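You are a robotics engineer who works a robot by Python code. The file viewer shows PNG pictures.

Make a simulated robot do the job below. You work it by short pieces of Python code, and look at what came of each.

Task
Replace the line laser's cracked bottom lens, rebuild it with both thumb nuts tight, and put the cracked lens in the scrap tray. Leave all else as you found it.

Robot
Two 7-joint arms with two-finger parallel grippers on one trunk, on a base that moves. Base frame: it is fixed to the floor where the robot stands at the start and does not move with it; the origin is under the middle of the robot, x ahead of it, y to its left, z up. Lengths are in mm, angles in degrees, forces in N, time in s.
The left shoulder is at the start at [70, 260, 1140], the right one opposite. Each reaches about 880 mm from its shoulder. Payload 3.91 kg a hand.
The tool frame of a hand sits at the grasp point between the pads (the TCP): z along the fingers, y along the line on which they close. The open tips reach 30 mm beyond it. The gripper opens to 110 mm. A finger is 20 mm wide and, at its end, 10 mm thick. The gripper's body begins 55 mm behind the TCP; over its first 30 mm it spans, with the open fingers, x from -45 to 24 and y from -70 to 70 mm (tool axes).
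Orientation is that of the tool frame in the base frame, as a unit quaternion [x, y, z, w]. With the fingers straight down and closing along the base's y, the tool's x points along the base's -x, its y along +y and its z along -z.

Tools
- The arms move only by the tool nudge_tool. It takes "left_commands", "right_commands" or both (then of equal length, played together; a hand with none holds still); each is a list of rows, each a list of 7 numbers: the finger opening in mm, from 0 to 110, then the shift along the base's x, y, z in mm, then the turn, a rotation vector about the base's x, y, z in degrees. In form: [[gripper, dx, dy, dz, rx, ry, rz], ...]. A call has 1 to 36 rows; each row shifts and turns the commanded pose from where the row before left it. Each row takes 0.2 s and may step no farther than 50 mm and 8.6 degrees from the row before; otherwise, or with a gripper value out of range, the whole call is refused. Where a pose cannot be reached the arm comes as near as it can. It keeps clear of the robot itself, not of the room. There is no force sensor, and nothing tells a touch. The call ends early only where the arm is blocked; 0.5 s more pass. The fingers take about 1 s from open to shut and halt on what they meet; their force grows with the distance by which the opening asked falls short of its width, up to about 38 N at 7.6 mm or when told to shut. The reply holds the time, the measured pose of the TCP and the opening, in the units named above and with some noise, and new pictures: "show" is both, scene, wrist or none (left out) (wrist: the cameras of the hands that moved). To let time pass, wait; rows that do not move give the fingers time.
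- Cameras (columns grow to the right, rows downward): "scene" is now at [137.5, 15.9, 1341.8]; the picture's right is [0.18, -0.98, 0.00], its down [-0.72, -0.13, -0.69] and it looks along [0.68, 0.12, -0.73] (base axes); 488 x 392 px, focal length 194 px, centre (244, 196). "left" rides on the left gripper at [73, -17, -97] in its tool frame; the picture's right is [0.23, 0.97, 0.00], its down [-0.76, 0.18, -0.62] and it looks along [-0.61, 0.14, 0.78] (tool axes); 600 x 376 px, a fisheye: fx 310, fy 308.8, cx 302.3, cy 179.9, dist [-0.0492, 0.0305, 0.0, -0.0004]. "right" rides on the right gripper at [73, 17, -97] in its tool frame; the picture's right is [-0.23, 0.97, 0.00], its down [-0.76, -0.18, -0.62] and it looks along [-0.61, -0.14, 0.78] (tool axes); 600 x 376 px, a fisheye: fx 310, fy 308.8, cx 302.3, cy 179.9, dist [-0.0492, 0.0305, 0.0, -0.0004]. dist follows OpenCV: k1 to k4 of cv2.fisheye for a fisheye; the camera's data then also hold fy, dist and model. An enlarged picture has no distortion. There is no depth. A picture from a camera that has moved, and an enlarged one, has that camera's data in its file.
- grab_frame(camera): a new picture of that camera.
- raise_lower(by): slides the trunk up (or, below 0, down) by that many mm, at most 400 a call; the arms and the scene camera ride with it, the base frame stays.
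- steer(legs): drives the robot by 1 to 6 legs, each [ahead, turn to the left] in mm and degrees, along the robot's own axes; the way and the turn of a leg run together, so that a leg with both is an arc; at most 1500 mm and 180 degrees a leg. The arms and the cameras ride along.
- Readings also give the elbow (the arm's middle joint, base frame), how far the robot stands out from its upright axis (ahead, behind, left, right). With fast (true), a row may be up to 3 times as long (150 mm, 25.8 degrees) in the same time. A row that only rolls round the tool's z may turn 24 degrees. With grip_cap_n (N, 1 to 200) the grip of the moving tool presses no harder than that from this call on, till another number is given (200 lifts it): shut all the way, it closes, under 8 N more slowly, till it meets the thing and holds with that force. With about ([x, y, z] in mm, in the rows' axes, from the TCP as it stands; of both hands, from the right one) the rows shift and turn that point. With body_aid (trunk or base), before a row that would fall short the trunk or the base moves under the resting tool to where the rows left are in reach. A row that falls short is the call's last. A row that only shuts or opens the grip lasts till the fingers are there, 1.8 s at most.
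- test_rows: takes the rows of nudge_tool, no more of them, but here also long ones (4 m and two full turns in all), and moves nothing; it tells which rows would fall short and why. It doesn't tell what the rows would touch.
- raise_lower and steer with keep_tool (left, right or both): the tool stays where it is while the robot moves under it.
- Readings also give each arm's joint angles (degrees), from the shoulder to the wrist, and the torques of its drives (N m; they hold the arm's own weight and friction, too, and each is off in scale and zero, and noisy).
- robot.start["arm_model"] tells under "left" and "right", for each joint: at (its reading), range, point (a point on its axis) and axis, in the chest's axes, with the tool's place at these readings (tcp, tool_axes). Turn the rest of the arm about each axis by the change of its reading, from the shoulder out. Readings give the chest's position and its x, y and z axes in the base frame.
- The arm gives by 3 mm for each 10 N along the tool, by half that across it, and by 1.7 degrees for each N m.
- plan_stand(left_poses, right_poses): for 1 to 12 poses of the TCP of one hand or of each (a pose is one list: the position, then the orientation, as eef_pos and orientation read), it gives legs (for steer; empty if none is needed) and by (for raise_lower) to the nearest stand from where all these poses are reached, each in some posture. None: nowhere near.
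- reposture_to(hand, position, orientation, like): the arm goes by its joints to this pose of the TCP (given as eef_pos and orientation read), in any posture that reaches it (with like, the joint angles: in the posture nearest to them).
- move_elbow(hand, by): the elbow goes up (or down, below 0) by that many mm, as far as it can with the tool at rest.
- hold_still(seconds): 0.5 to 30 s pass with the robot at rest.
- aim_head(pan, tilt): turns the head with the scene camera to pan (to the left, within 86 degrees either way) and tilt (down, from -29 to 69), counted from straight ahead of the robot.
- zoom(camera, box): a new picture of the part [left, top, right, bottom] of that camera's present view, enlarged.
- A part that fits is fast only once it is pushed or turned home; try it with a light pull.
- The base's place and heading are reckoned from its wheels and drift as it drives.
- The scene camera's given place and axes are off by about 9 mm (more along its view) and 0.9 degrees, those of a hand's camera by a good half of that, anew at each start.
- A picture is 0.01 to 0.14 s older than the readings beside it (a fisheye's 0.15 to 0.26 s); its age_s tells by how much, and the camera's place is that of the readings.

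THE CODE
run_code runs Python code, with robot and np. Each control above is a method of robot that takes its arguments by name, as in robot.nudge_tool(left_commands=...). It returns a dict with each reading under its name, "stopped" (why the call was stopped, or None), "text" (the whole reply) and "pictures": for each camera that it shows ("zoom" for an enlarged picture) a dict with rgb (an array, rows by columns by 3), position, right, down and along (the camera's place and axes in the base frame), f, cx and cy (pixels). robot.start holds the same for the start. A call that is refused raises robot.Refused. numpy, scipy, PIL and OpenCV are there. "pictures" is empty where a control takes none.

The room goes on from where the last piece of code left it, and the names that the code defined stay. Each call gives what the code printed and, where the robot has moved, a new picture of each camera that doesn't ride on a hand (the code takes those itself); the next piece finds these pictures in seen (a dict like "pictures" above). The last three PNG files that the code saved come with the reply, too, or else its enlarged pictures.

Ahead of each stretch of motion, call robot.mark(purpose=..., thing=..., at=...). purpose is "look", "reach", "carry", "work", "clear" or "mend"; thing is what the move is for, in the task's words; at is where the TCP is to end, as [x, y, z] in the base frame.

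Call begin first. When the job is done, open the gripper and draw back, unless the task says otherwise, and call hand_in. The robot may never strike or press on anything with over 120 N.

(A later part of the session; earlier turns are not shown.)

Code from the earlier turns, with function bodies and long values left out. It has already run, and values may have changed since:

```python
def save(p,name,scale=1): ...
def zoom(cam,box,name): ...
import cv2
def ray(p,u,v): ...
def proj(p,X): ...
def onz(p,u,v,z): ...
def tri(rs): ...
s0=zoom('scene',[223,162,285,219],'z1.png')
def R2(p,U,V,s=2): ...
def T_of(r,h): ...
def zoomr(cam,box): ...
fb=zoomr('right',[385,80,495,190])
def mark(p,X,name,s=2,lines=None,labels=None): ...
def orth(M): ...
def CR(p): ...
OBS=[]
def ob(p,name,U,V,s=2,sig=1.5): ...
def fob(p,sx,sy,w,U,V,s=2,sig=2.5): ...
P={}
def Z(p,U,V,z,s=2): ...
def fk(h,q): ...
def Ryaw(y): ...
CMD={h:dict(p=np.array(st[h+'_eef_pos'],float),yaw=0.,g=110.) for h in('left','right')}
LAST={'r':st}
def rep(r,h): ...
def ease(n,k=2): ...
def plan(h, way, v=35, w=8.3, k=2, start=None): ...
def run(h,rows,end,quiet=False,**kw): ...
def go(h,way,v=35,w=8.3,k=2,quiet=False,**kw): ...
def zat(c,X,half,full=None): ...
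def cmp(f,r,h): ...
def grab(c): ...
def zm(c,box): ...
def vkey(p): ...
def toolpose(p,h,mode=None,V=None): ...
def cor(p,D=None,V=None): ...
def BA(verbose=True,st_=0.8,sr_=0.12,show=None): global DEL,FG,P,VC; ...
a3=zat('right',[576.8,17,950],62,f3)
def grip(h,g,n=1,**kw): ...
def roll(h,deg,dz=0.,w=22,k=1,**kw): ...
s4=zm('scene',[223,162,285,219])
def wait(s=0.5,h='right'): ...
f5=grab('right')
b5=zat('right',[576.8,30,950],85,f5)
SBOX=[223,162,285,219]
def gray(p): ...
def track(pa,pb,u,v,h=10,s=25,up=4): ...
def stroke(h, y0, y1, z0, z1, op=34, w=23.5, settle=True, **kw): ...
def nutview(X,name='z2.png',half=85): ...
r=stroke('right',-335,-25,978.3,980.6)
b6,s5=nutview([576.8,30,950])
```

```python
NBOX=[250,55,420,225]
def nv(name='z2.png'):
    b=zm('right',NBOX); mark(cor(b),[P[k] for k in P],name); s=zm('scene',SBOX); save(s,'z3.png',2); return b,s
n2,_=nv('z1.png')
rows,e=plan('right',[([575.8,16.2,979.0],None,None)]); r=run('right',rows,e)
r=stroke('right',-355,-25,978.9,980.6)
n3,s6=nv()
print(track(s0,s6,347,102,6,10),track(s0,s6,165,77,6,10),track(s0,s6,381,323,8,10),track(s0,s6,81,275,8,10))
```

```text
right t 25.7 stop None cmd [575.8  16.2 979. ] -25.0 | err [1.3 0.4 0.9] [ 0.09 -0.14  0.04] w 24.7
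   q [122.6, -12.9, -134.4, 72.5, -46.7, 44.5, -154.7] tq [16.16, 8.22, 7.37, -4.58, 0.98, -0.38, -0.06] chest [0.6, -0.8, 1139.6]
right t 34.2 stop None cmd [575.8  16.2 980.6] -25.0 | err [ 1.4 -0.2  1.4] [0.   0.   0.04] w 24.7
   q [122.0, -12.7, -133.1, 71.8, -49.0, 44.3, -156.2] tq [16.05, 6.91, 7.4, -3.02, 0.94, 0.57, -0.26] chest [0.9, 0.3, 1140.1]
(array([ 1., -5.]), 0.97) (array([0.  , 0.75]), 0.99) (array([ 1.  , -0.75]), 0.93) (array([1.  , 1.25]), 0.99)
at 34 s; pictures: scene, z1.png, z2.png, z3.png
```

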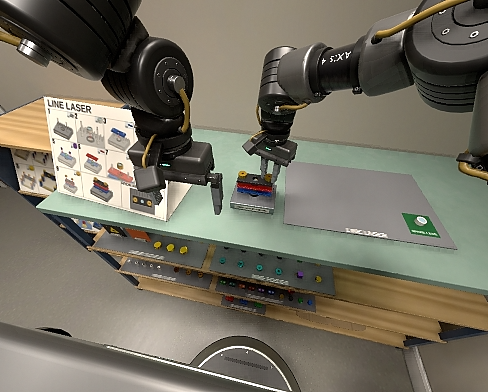

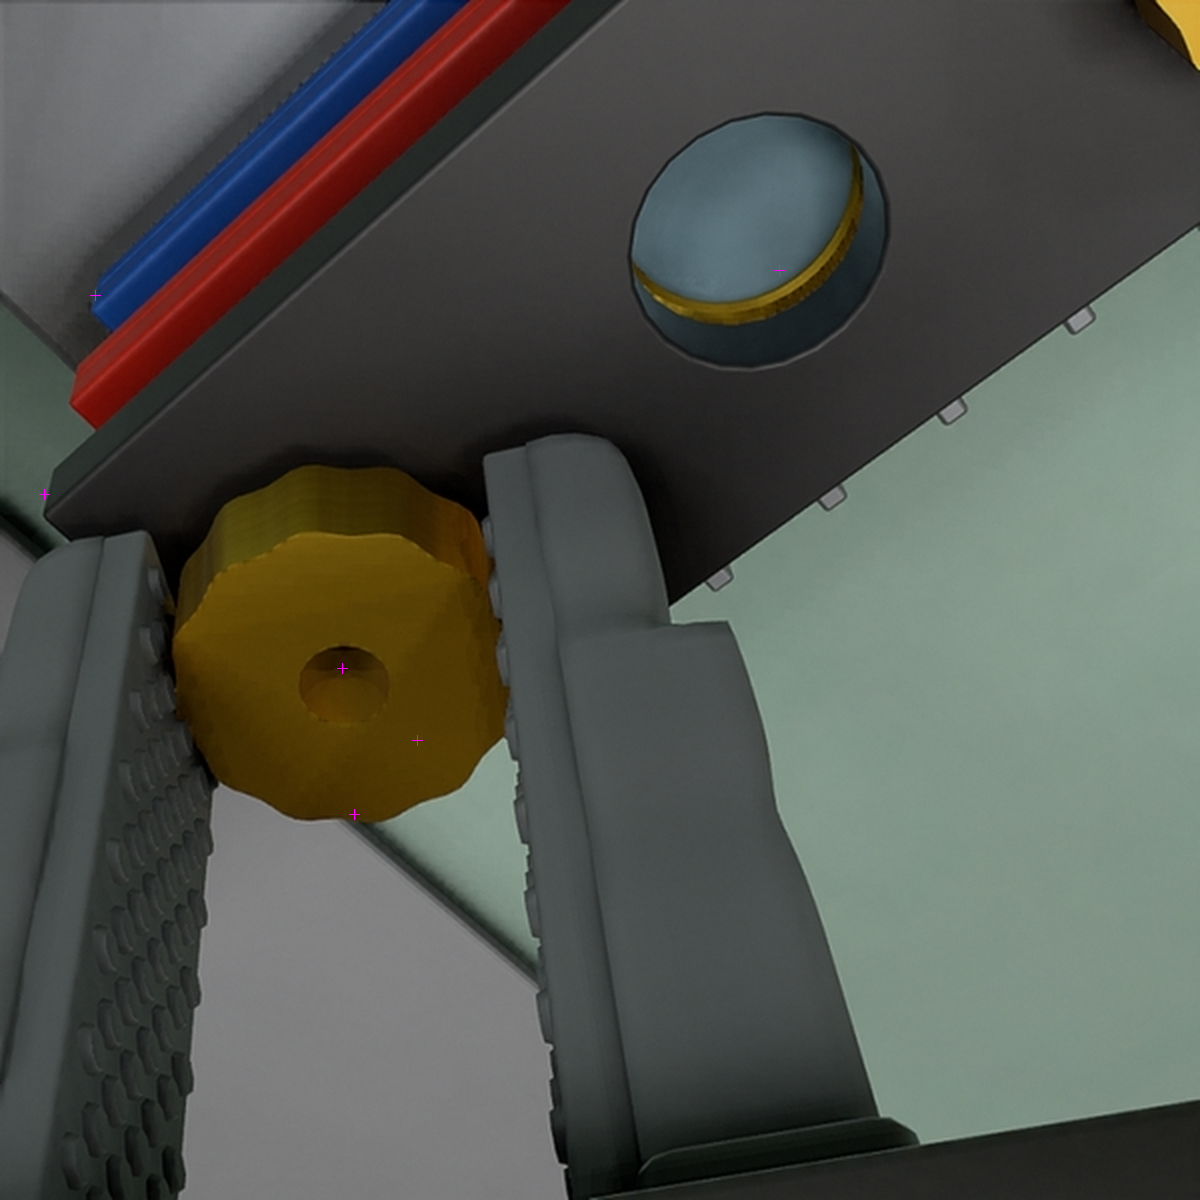

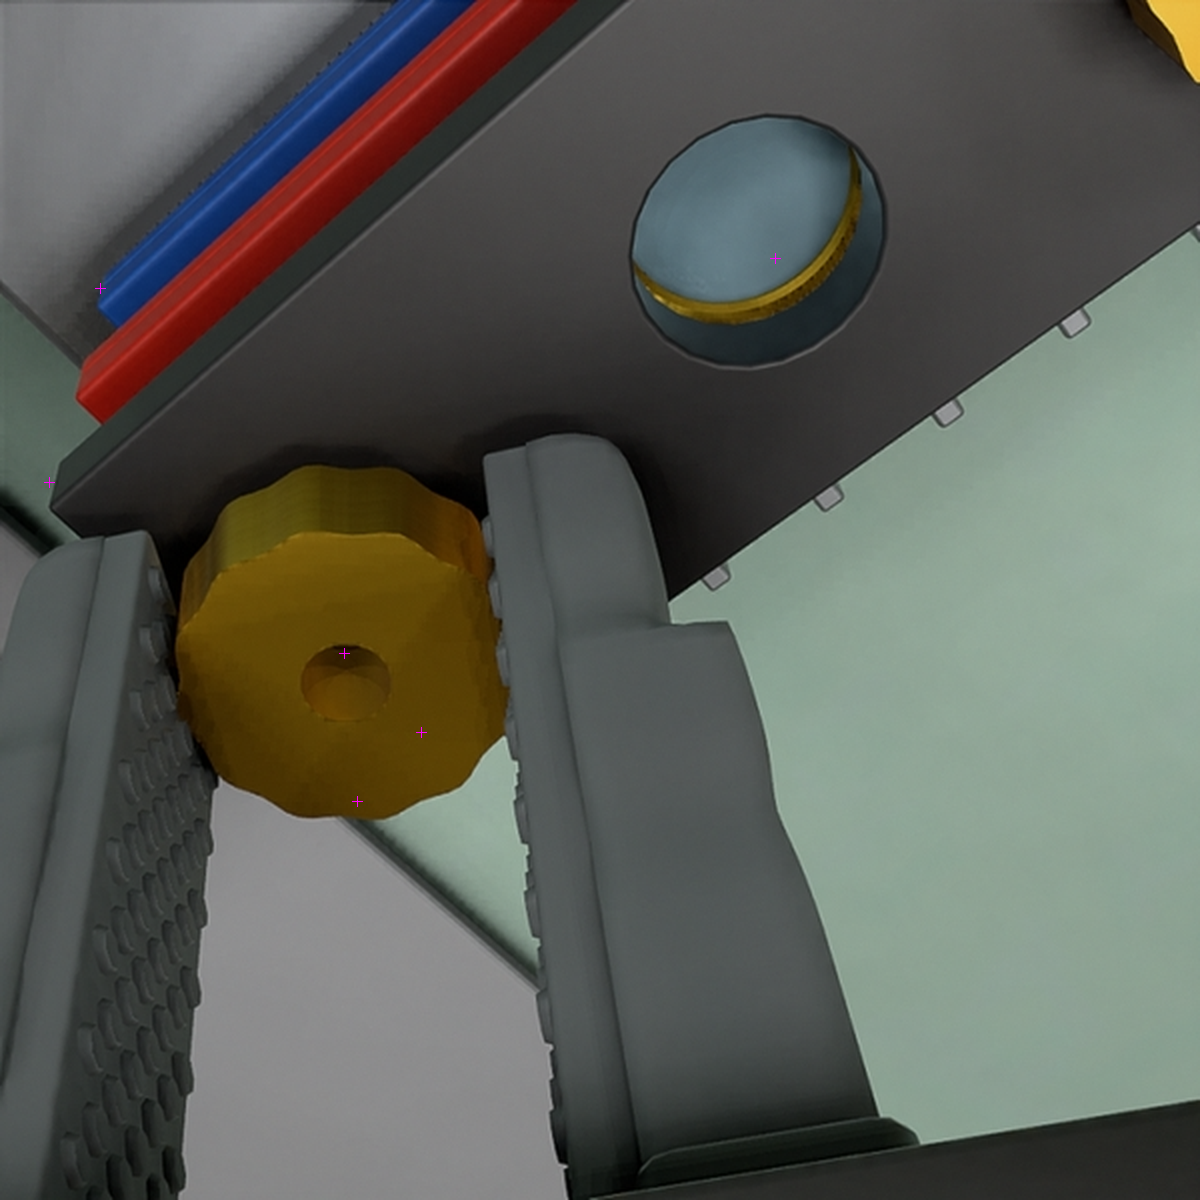

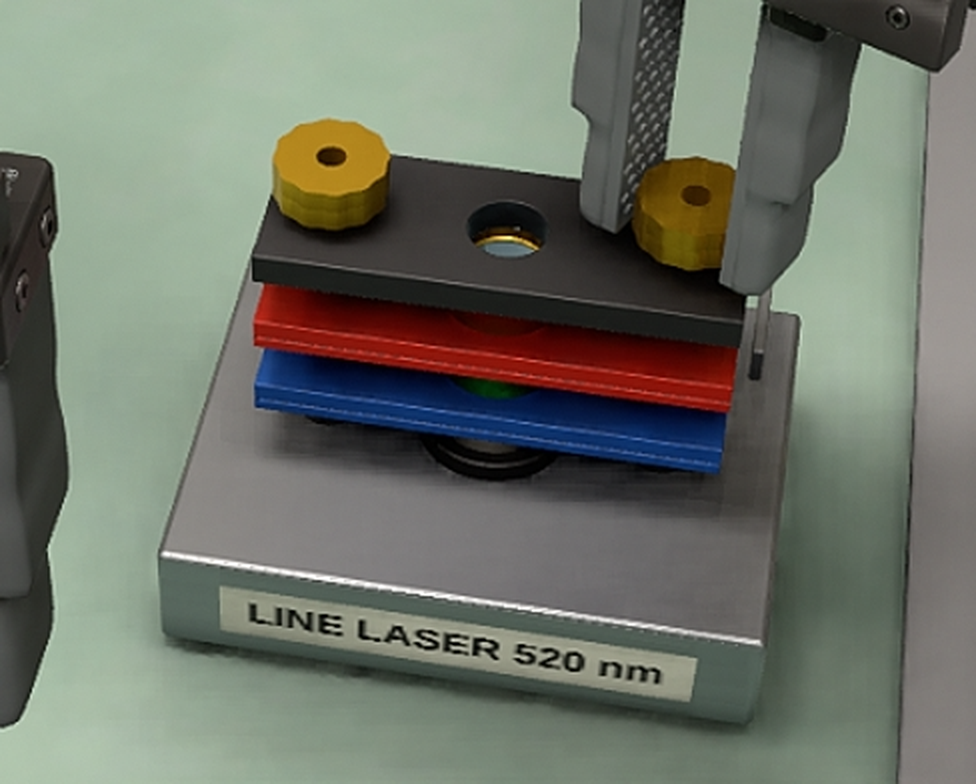

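```python
rows,e=plan('right',[([575.8,16.2,982.1],None,None)]); r=run('right',rows+[[0]*7]*2,e)
n4,s7=nv()
print('corner',track(n3,n4,30,253,14,12),'hole',track(n3,n4,380,120,70,12),'nut',track(n3,n4,172,341,28,12))
print('prev: corner',track(n2,n3,27,256,14,12),'hole',track(n2,n3,380,120,70,12),'nut',track(n2,n3,172,341,28,12))
print(track(s0,s7,347,102,6,10),track(s0,s7,165,77,6,10),track(s0,s7,381,323,8,10),track(s0,s7,81,275,8,10))
```

```text
right t 34.8 stop None cmd [575.8  16.2 982.1] -25.0 | err [ 1.4 -0.2 -0.1] [0.   0.   0.04] w 24.7
   q [122.0, -12.8, -133.2, 71.7, -48.9, 44.4, -156.2] tq [16.54, 6.9, 7.53, -5.1, 0.97, -0.06, -0.13] chest [0.7, 0.2, 1140.1]
corner (array([ 1.  , -6.75]), 0.82) hole (array([ 8.25, 11.  ]), 0.95) nut (array([0., 0.]), 0.99)
prev: corner (array([ 3.  , -3.75]), 0.94) hole (array([0.  , 0.25]), 0.97) nut (array([ 0.75, -0.75]), 0.97)
(array([ 0.75, -5.  ]), 0.97) (array([0. , 0.5]), 0.99) (array([ 1., -1.]), 0.93) (array([0.75, 1.25]), 0.99)
at 35 s; pictures: scene, z2.png, z3.png
```

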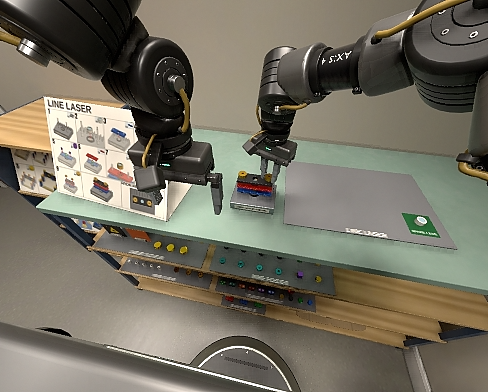

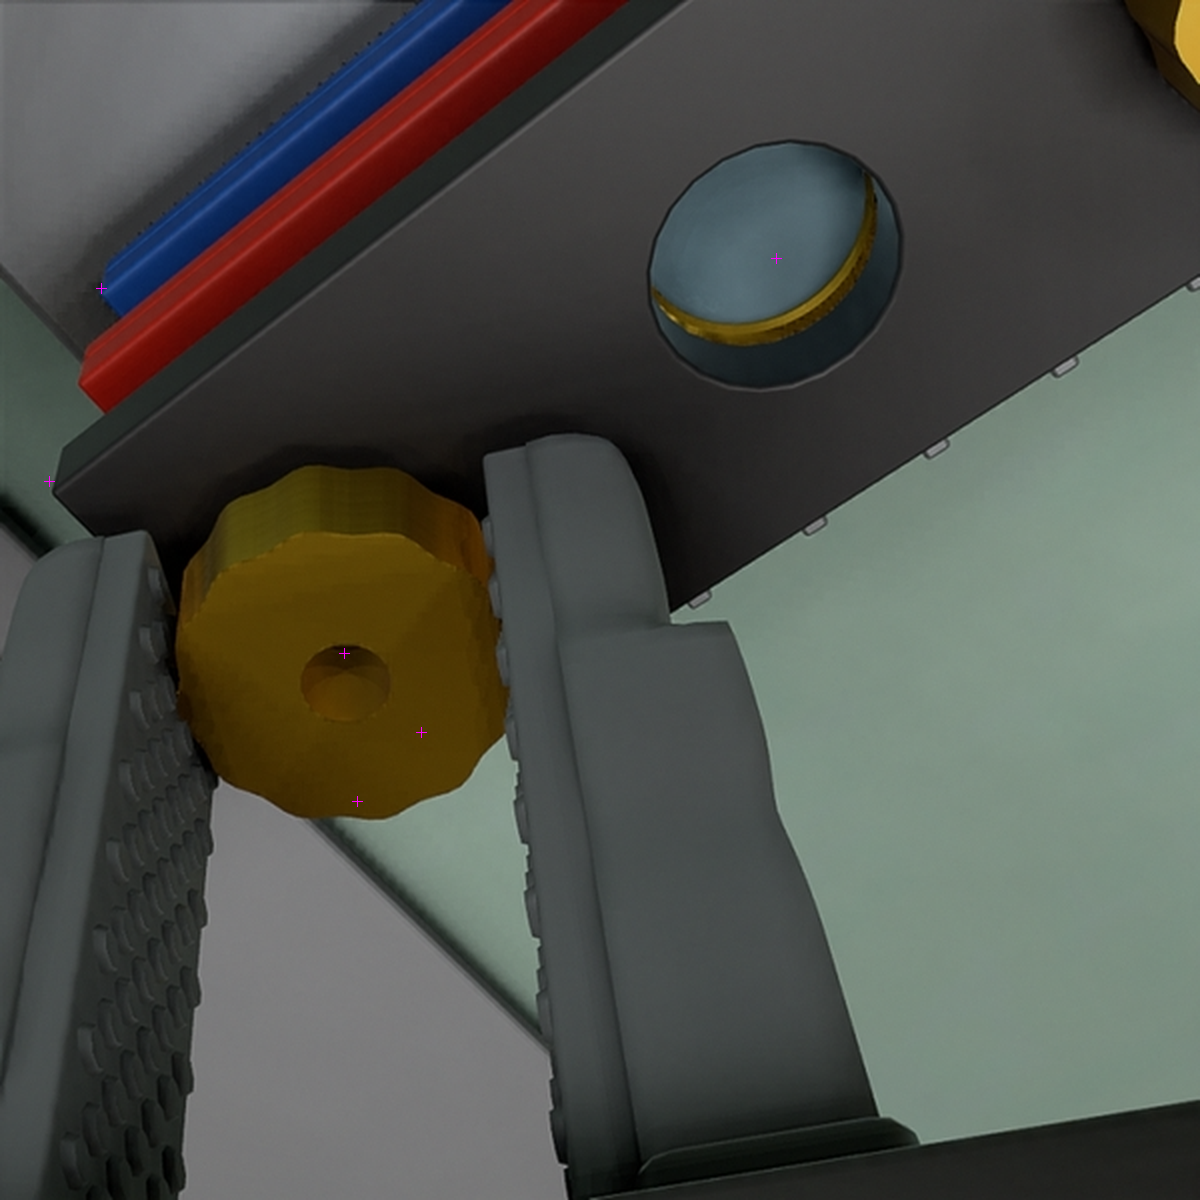

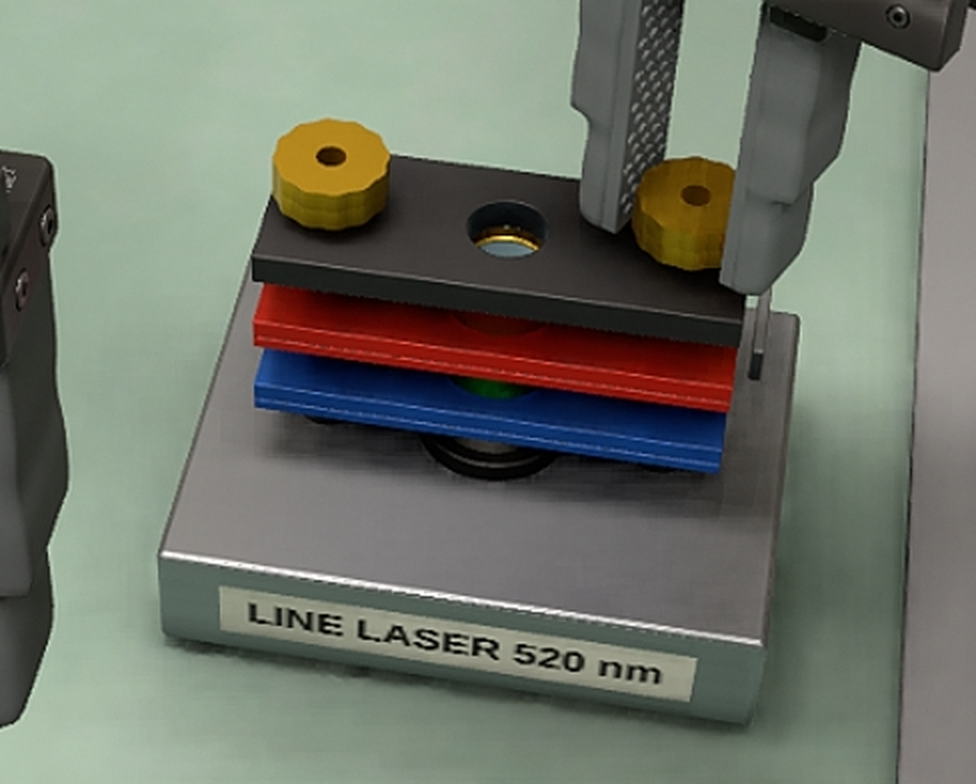

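```python
def fit2d(p,d,s=2):
    A=np.array([P[k][:2] for k in d]);B=np.array([Z(p,*d[k],P[k][2],s)[:2] for k in d])
    a=A-A.mean(0);b=B-B.mean(0)
    th=np.arctan2((a[:,0]*b[:,1]-a[:,1]*b[:,0]).sum(),(a*b).sum()) if len(A)>1 else 0.
    Rm=np.array([[np.cos(th),-np.sin(th)],[np.sin(th),np.cos(th)]])
    f=lambda X:np.r_[Rm@(np.array(X[:2])-A.mean(0))+B.mean(0),X[2]]
    return f,np.degrees(th),np.array([f(P[k])[:2] for k in d])-B
def onaxis(p,U,V,xy,s=2):
    o,d=ray(cor(p),(U+.5)/s-.5,(V+.5)/s-.5); k=((np.array(xy[:2])-o[:2])@d[:2])/(d[:2]@d[:2]); X=o+k*d; return X[2],np.linalg.norm(X[:2]-xy[:2])
for p,d,n in [(b5,dict(hole=(838.5,383),blackTFR=(164,714)),(463,855)),(n2,dict(hole=(759.5,241),blackTFR=(44,514)),(344,685)),(n4,dict(hole=(776,265),blackTFR=(54,491)),(345,683))]:
    f,th,res=fit2d(p,d); print(th,res.ravel(),f(P['nutR']),onaxis(p,*n,f(P['nutR'])))
print('post tip',onaxis(a3,594,680,P['nutR']))
zs=zm('scene',[92,128,140,166]); save(zs,'z1.png',2)
zs=zm('scene',[98,152,146,190]); save(zs,'z2.png',2)
```

```text
-0.3740837723434957 [ 0.04  0.1  -0.04 -0.1 ] [576.97  16.57 960.05] (np.float64(961.7716573237057), np.float64(0.004540987445749882))
4.146858022323083 [ 0.02  0.07 -0.02 -0.07] [576.83  16.89 960.05] (np.float64(962.095641081696), np.float64(0.12940520669350913))
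0.4075772921284371 [ 0.01  0.03 -0.01 -0.03] [577.32  16.55 960.05] (np.float64(963.0397491748504), np.float64(0.24269177056026486))
post tip (np.float64(956.0191171940353), np.float64(0.12093917403851699))
at 35 s; pictures: z1.png, z2.png
```

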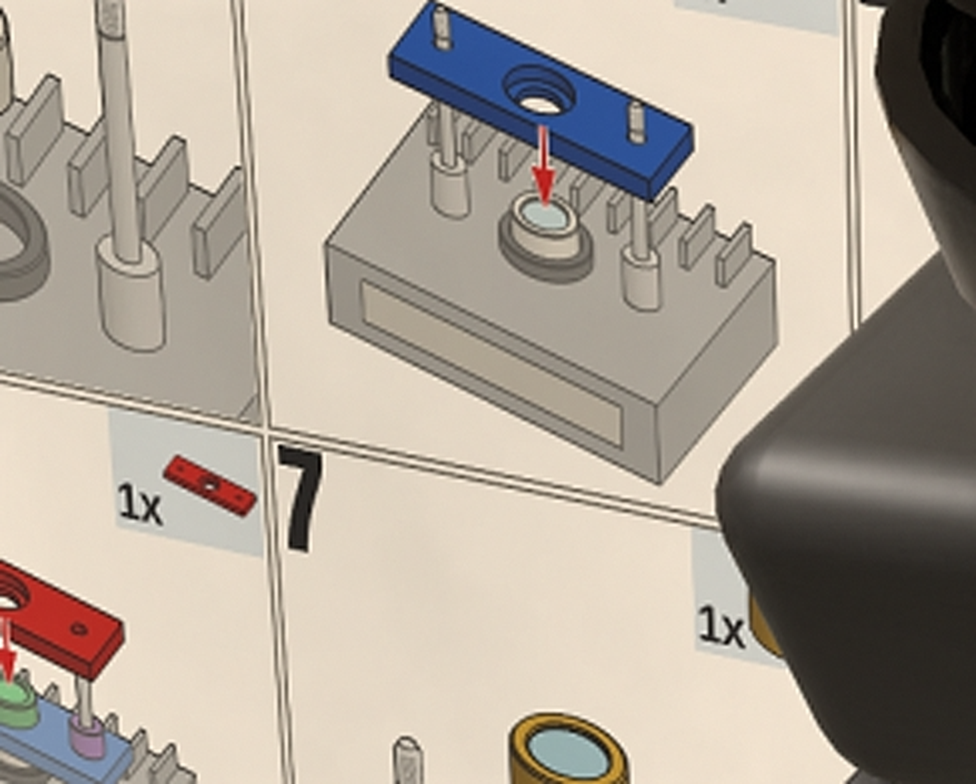

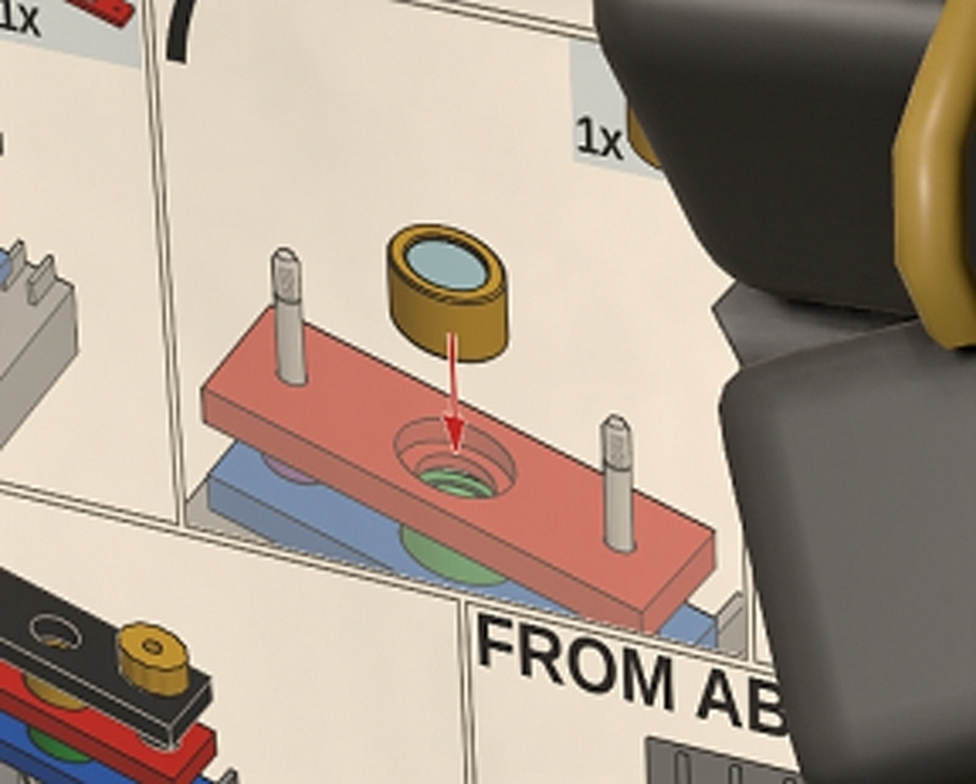

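```python
def nuth(n):
    c,s1_=track(n4,n,27,245,14,22);h,s2_=track(n4,n,388,132,68,25);u,s3_=track(n4,n,172,341,28,20)
    d=dict(hole=np.array([776,265])+2*h,blackTFR=np.array([54,491])+2*c)
    f,th,res=fit2d(n,d); z,e=onaxis(n,*(np.array([345,683])+2*u),f(P['nutR']))
    print('  scores',s1_,s2_,s3_,'base yaw',round(th,2),'post',f(P['nutR'])[:2],'res',res[0],'nut top',round(z,2),'off',round(e,2)); return z
turnR=950; zprev=963.04
for i in range(2):
    z0=977.3+(zprev-960)
    r=stroke('right',-355,-25,z0,z0+3.0,settle=False); turnR+=330
    r=wait(); n5,s8=nv(); z=nuth(n5); print('turns',turnR/360,'rise',z-zprev)
    d=z-zprev; zprev=z
    if d>1.3 or d<0.6: break
```

```text
right t 43.5 stop None cmd [575.8  16.2 983.3] -25.0 | err [0.9 0.3 0.6] [ 0.14  0.09 -0.18] w 24.7
   q [123.0, -13.0, -134.8, 72.5, -46.1, 45.3, -154.2] tq [17.16, 8.52, 5.98, -6.27, 0.73, -0.58, -0.27] chest [0.1, -0.9, 1139.2]
right t 44.0 stop None cmd [575.8  16.2 983.3] -25.0 | err [0.9 0.3 0.6] [ 0.14  0.09 -0.07] w 24.7
   q [123.0, -13.0, -134.8, 72.5, -46.1, 45.3, -154.2] tq [16.6, 9.42, 5.95, -6.84, 0.48, -0.66, -0.07] chest [0.1, -0.9, 1139.3]
  scores 0.99 0.99 0.98 base yaw 0.16 post [576.81  16.39] res [0.   0.01] nut top 964.01 off 0.26
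turns 3.5555555555555554 rise 0.9661482908522885
right t 52.6 stop None cmd [575.8  16.2 984.3] -25.0 | err [1.3 1.4 3.8] [ 0.04 -0.36  0.04] w 24.7
   q [122.8, -12.8, -133.6, 72.2, -47.9, 44.7, -155.5] tq [15.06, 7.66, 5.6, -4.11, 0.22, -0.14, -0.09] chest [0.7, -0.9, 1140.8]
right t 53.1 stop None cmd [575.8  16.2 984.3] -25.0 | err [1.3 1.3 3.6] [-0.05 -0.22 -0.18] w 24.7
   q [122.8, -12.8, -133.6, 72.2, -48.0, 44.7, -155.3] tq [15.12, 7.09, 6.09, -4.21, 0.26, 0.03, -0.11] chest [0.8, -0.8, 1140.8]
  scores 0.99 0.93 0.86 base yaw 0.05 post [577.38  15.65] res [0.02 0.06] nut top 967.13 off 0.56
turns 4.472222222222222 rise 3.1241597846728837
at 53 s; pictures: scene, z2.png, z3.png
```

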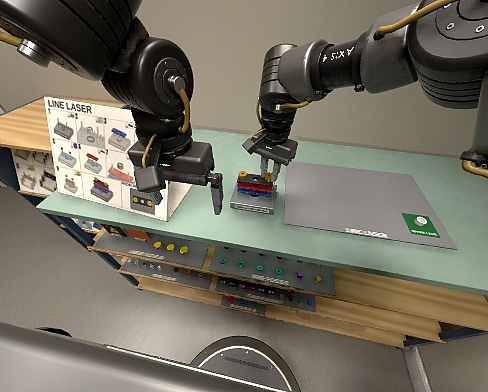

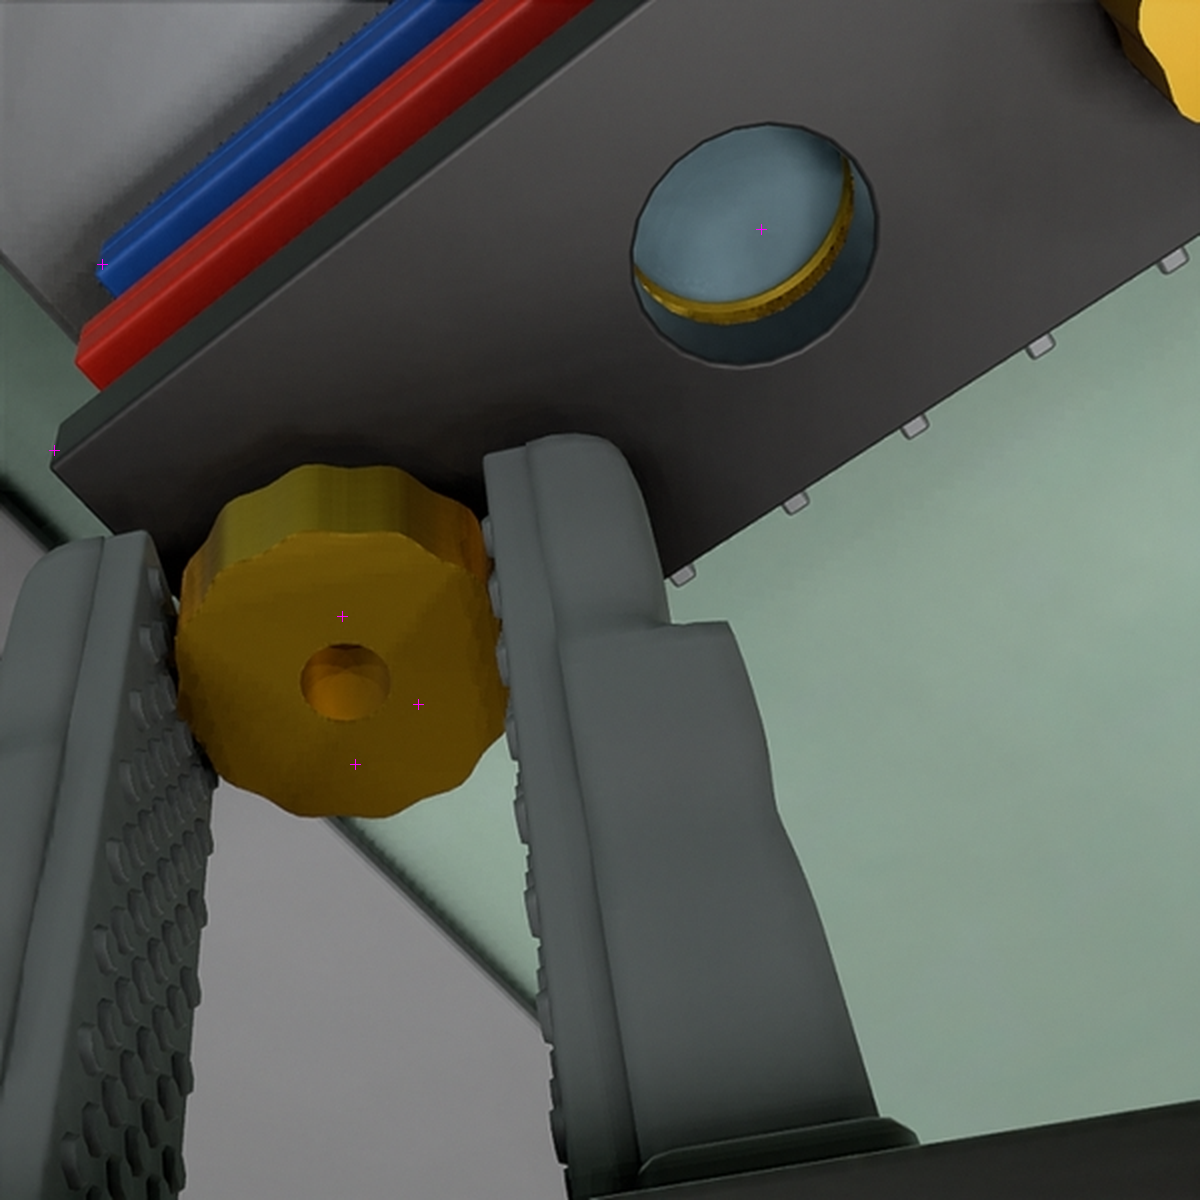

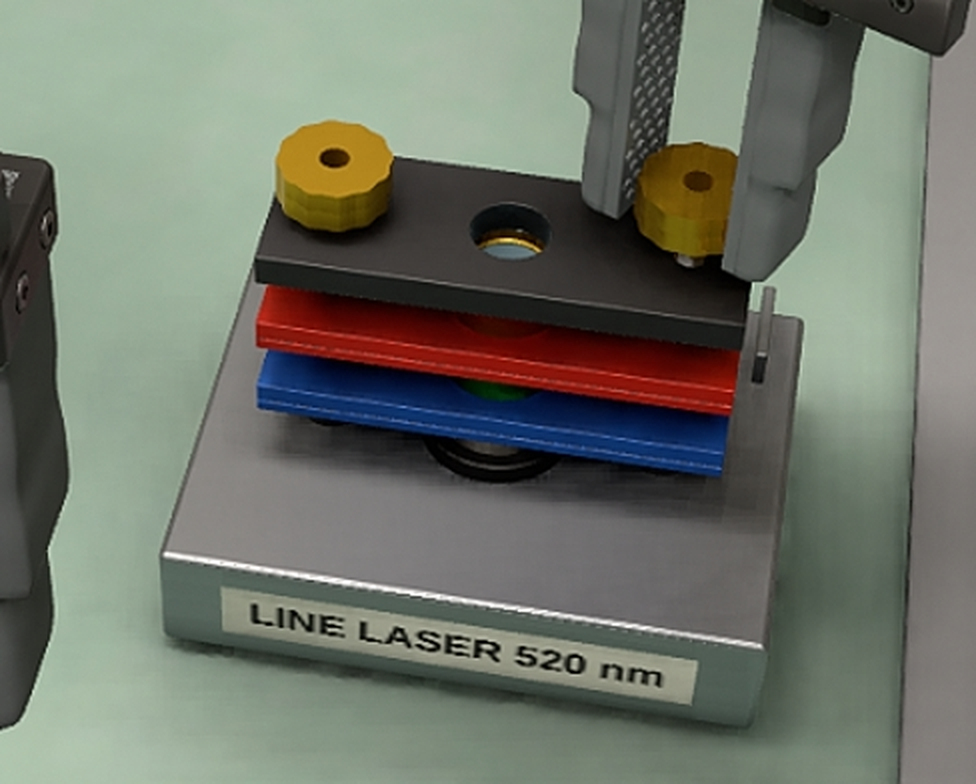

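```python
ob(fb,'matFL',245,824); ob(b5,'hole',838.5,383); 
sm=zm('scene',[262,195,322,243]); save(sm,'z1.png',2)
def intool(p,U,V,s=2,z=None):
    h=p['cam']; t,R=toolpose(p,h); o,d=ray(cor(p),(U+.5)/s-.5,(V+.5)/s-.5); o=R.T@(o-t); d=R.T@d
    k=-(o[:2]@d[:2])/(d[:2]@d[:2]) if z is None else (z-o[2])/d[2]
    return o+k*d
print(intool(n5,345,682),intool(n4,345,683),intool(b5,463,855))
OBS.pop()
BA(show=['matFL','baseBFL','nutR','nutL','blackTFR'])
try: print(robot.test_rows(right_commands=[[0,0,-30,0,0,0,-20]])['text'])
except Exception as e: print(e)
```

```text
[-0.01  0.04 18.47] [-0.01  0.04 18.34] [-0.02  0.07 17.35]
cost 39.0 {'scene': array([ 1.6 ,  1.12, -2.34, -0.42,  0.24, -0.75]), 'left': array([ 4.74,  1.27,  8.81, -0.2 , -0.31,  0.23]), 'right': array([-0.05,  0.94, -6.43, -0.63,  0.28,  0.5 ])} [ 9.65  0.62 30.01]
left [ 351.1  160.8 1086.2] fit-pic [-0.16  0.93 -0.16] fit-read [-0.84 -0.1   1.17] rot [-0.02 -0.02  0.03]
right [ 358.8 -145.5 1025.4] fit-pic [0.34 0.01 0.64] fit-read [ 0.57  0.29 -0.7 ] rot [ 0.06  0.01 -0.08]
right [ 575.8   14.9 1035.1] fit-pic [ 0.54 -2.07 -0.19] fit-read [-1.28 -0.84 -0.61] rot [-0.06  0.04  0.53]
right [ 577.4   18.4 1009. ] fit-pic [0.1  0.59 0.2 ] fit-read [ 0.57  0.08 -0.16] rot [-0.06 -0.03 -0.08]
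right [576.5  17.4 978.6] fit-pic [ 0.28 -0.52  0.71] fit-read [-0.07  0.99 -0.9 ] rot [ 0.07 -0.04 -0.16]
{'matFL': [493.2, -47.1, 854.7], 'baseBFL': [523.6, 126.2, 852.9], 'nutR': [576.6, 16.7, 960.0], 'nutL': [577.7, 96.5, 959.6], 'blackTFR': [556.8, 3.3, 946.3]}
[]
every row is in reach
at 53 s; pictures: scene, z1.png
```

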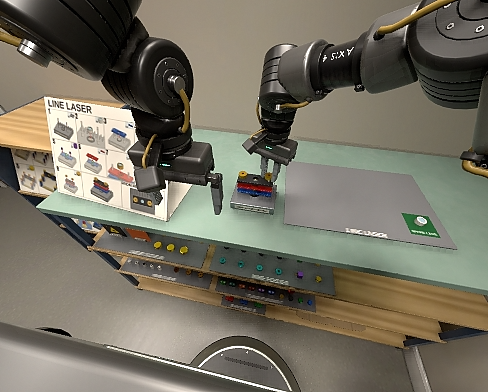

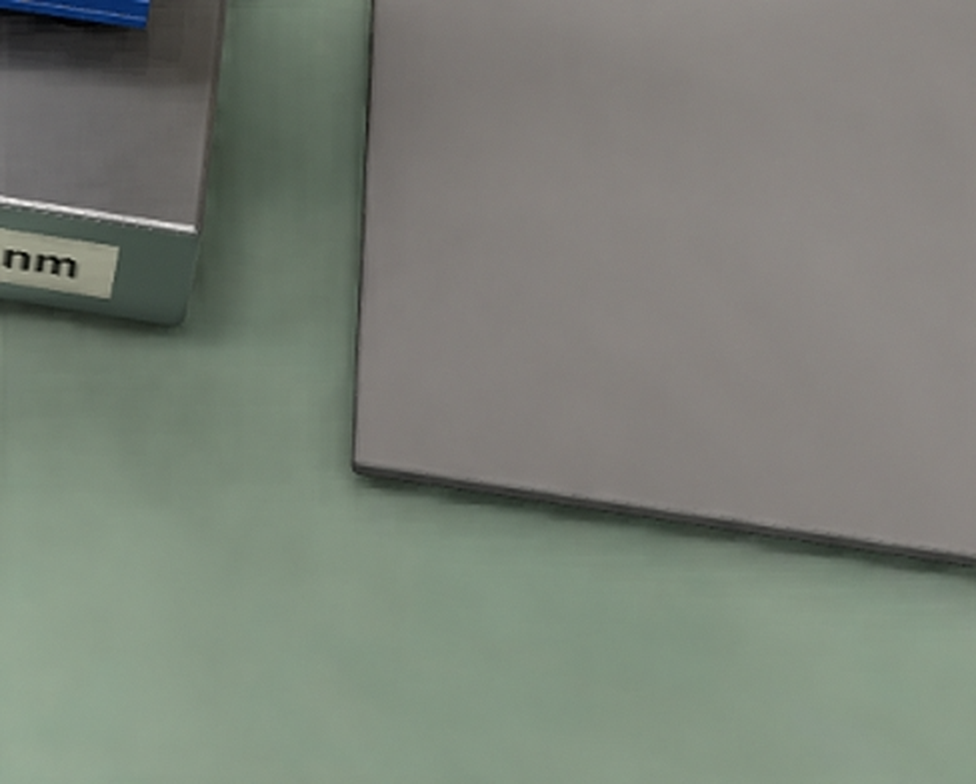

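```python
def go2(h,way,v=35,w=14,k=2,**kw):
    try: return go(h,way,v,w,k,**kw)
    except robot.Refused as e:
        print('refused:',e); return go(h,way,v,8.3,k,**kw)
NUT1=np.array([545.,-100,887.0])
robot.mark(purpose='carry',thing='right thumb nut',at=NUT1.tolist())
r=go2('right',[([575.8,16.2,1003],-35,None),([560,-60,990],-105,None),([545,-100,935],-160,None),([545,-100,900],-180,None),(NUT1,-180,None)],v=[14,35,35,25,8])
r=wait()
n6=zm('right',NBOX); save(n6,'z2.png',2)
s9=zat('scene',[545,-100,865],30); save(s9,'z3.png',2)
```

```text
refused: row 3 steps farther than a row can; nothing moved
right t 58.0 stop None cmd [ 545. -100.  887.] -180.0 | err [0.8 0.9 3.4] [0.   0.   0.23] w 24.7
   q [104.6, 10.5, -112.3, 90.0, -70.6, 14.3, -11.1] tq [14.65, 1.88, 9.26, 0.42, 0.46, -0.07, -0.11] chest [-0.4, 0.3, 1139.4]
right t 58.5 stop None cmd [ 545. -100.  887.] -180.0 | err [0.9 0.9 3.4] [0.   0.   0.23] w 24.7
   q [104.6, 10.5, -112.2, 90.0, -70.6, 14.4, -11.1] tq [14.05, 1.16, 9.73, 0.37, 0.47, -0.18, -0.15] chest [-0.2, 0.4, 1139.3]
at 58 s; pictures: scene, z2.png, z3.png
```

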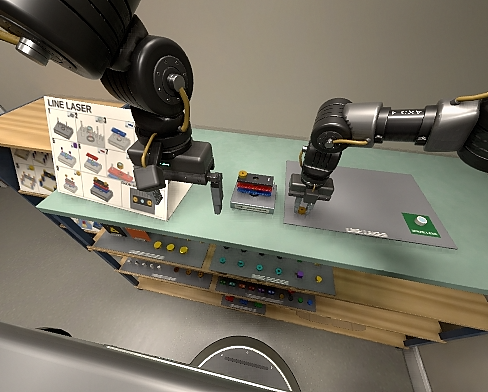

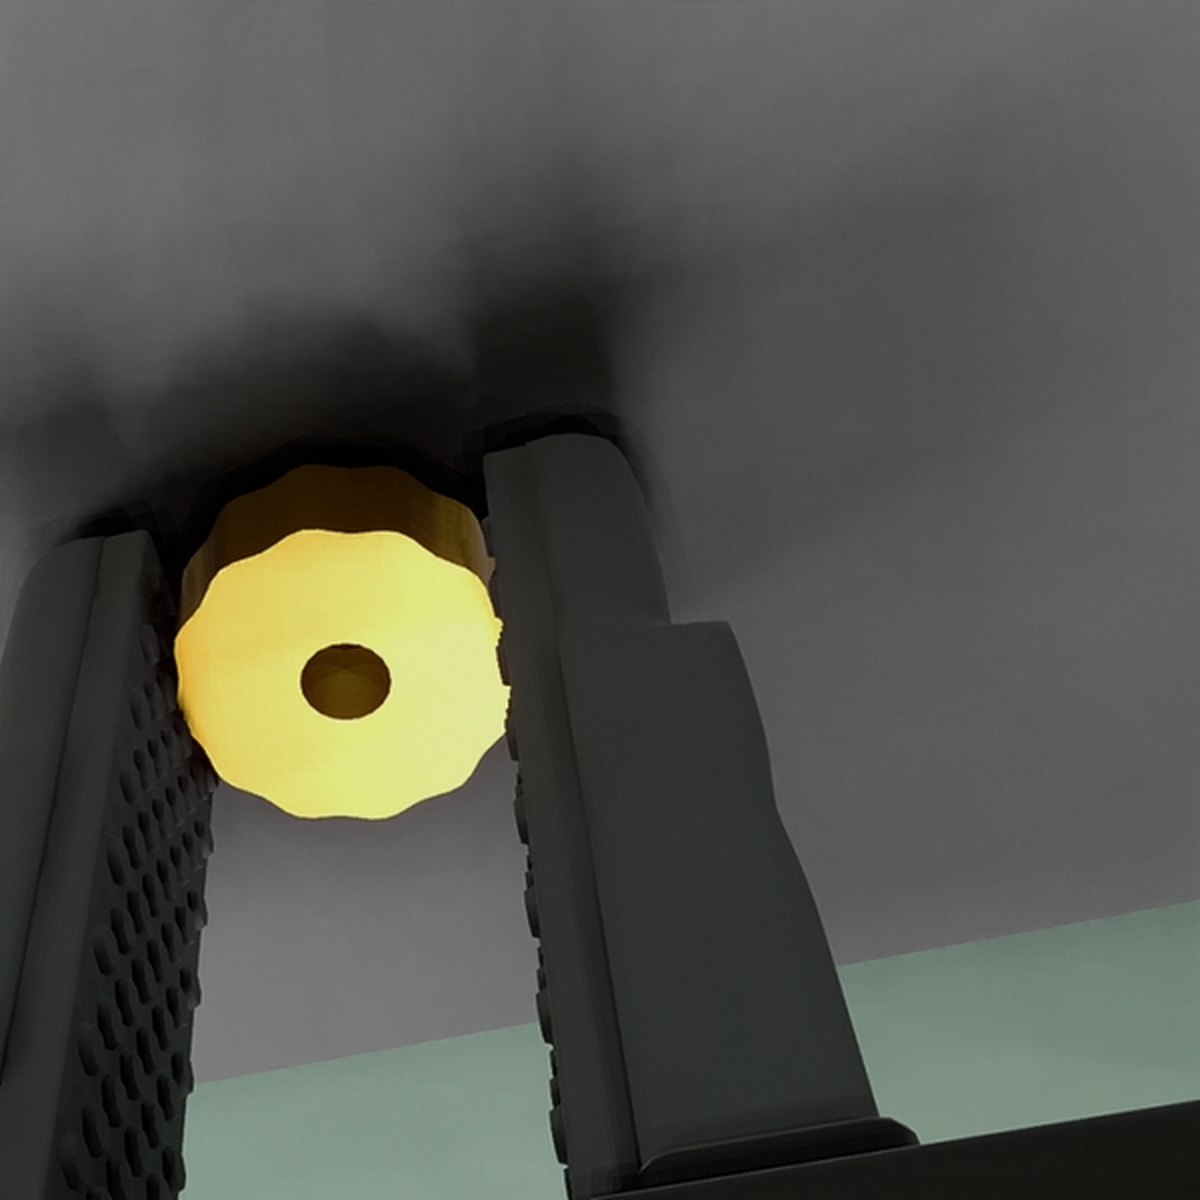

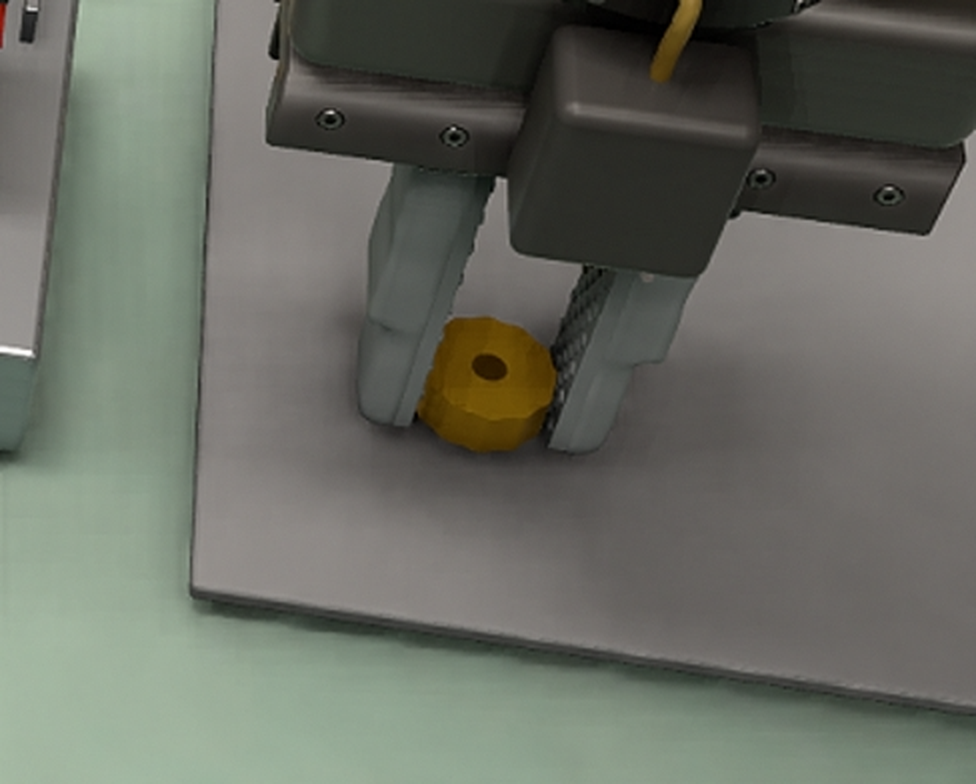

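```python
f6=grab('right'); cmp(f6,r,'right')
m6=zat('right',P['matFL'],50,f6); mark(cor(m6),[P[k] for k in P],'z1.png')
r=go('right',[([545,-100,884.3],None,None)],v=2)
r=wait()
n7=zm('right',NBOX); print(track(n6,n7,172,341,28,12)); m7=zat('right',P['matFL'],50,f6); mark(cor(m7),[P[k] for k in P],'z2.png')
```

```text
pic-read world [0.65 0.42 0.13] tool [ 0.65 -0.42 -0.13] rot [0.05 0.19 0.04]
right t 59.2 stop None cmd [ 545.  -100.   884.3] -180.0 | err [0.8 0.9 6.1] [ 0.   -0.11  0.23] w 24.7
   q [104.6, 10.5, -112.2, 89.9, -70.6, 14.3, -11.2] tq [13.05, 0.73, 7.21, 0.52, 0.63, -0.23, -0.18] chest [-0.9, 0.4, 1139.4]
right t 59.7 stop None cmd [ 545.  -100.   884.3] -180.0 | err [0.8 0.9 6.1] [ 0.   -0.11  0.23] w 24.7
   q [104.6, 10.5, -112.2, 89.9, -70.6, 14.3, -11.2] tq [12.58, 1.17, 7.75, 0.03, 0.6, -0.22, -0.17] chest [-0.7, 0.4, 1139.3]
(array([0., 0.]), 1.0)
at 60 s; pictures: scene, z1.png, z2.png
```

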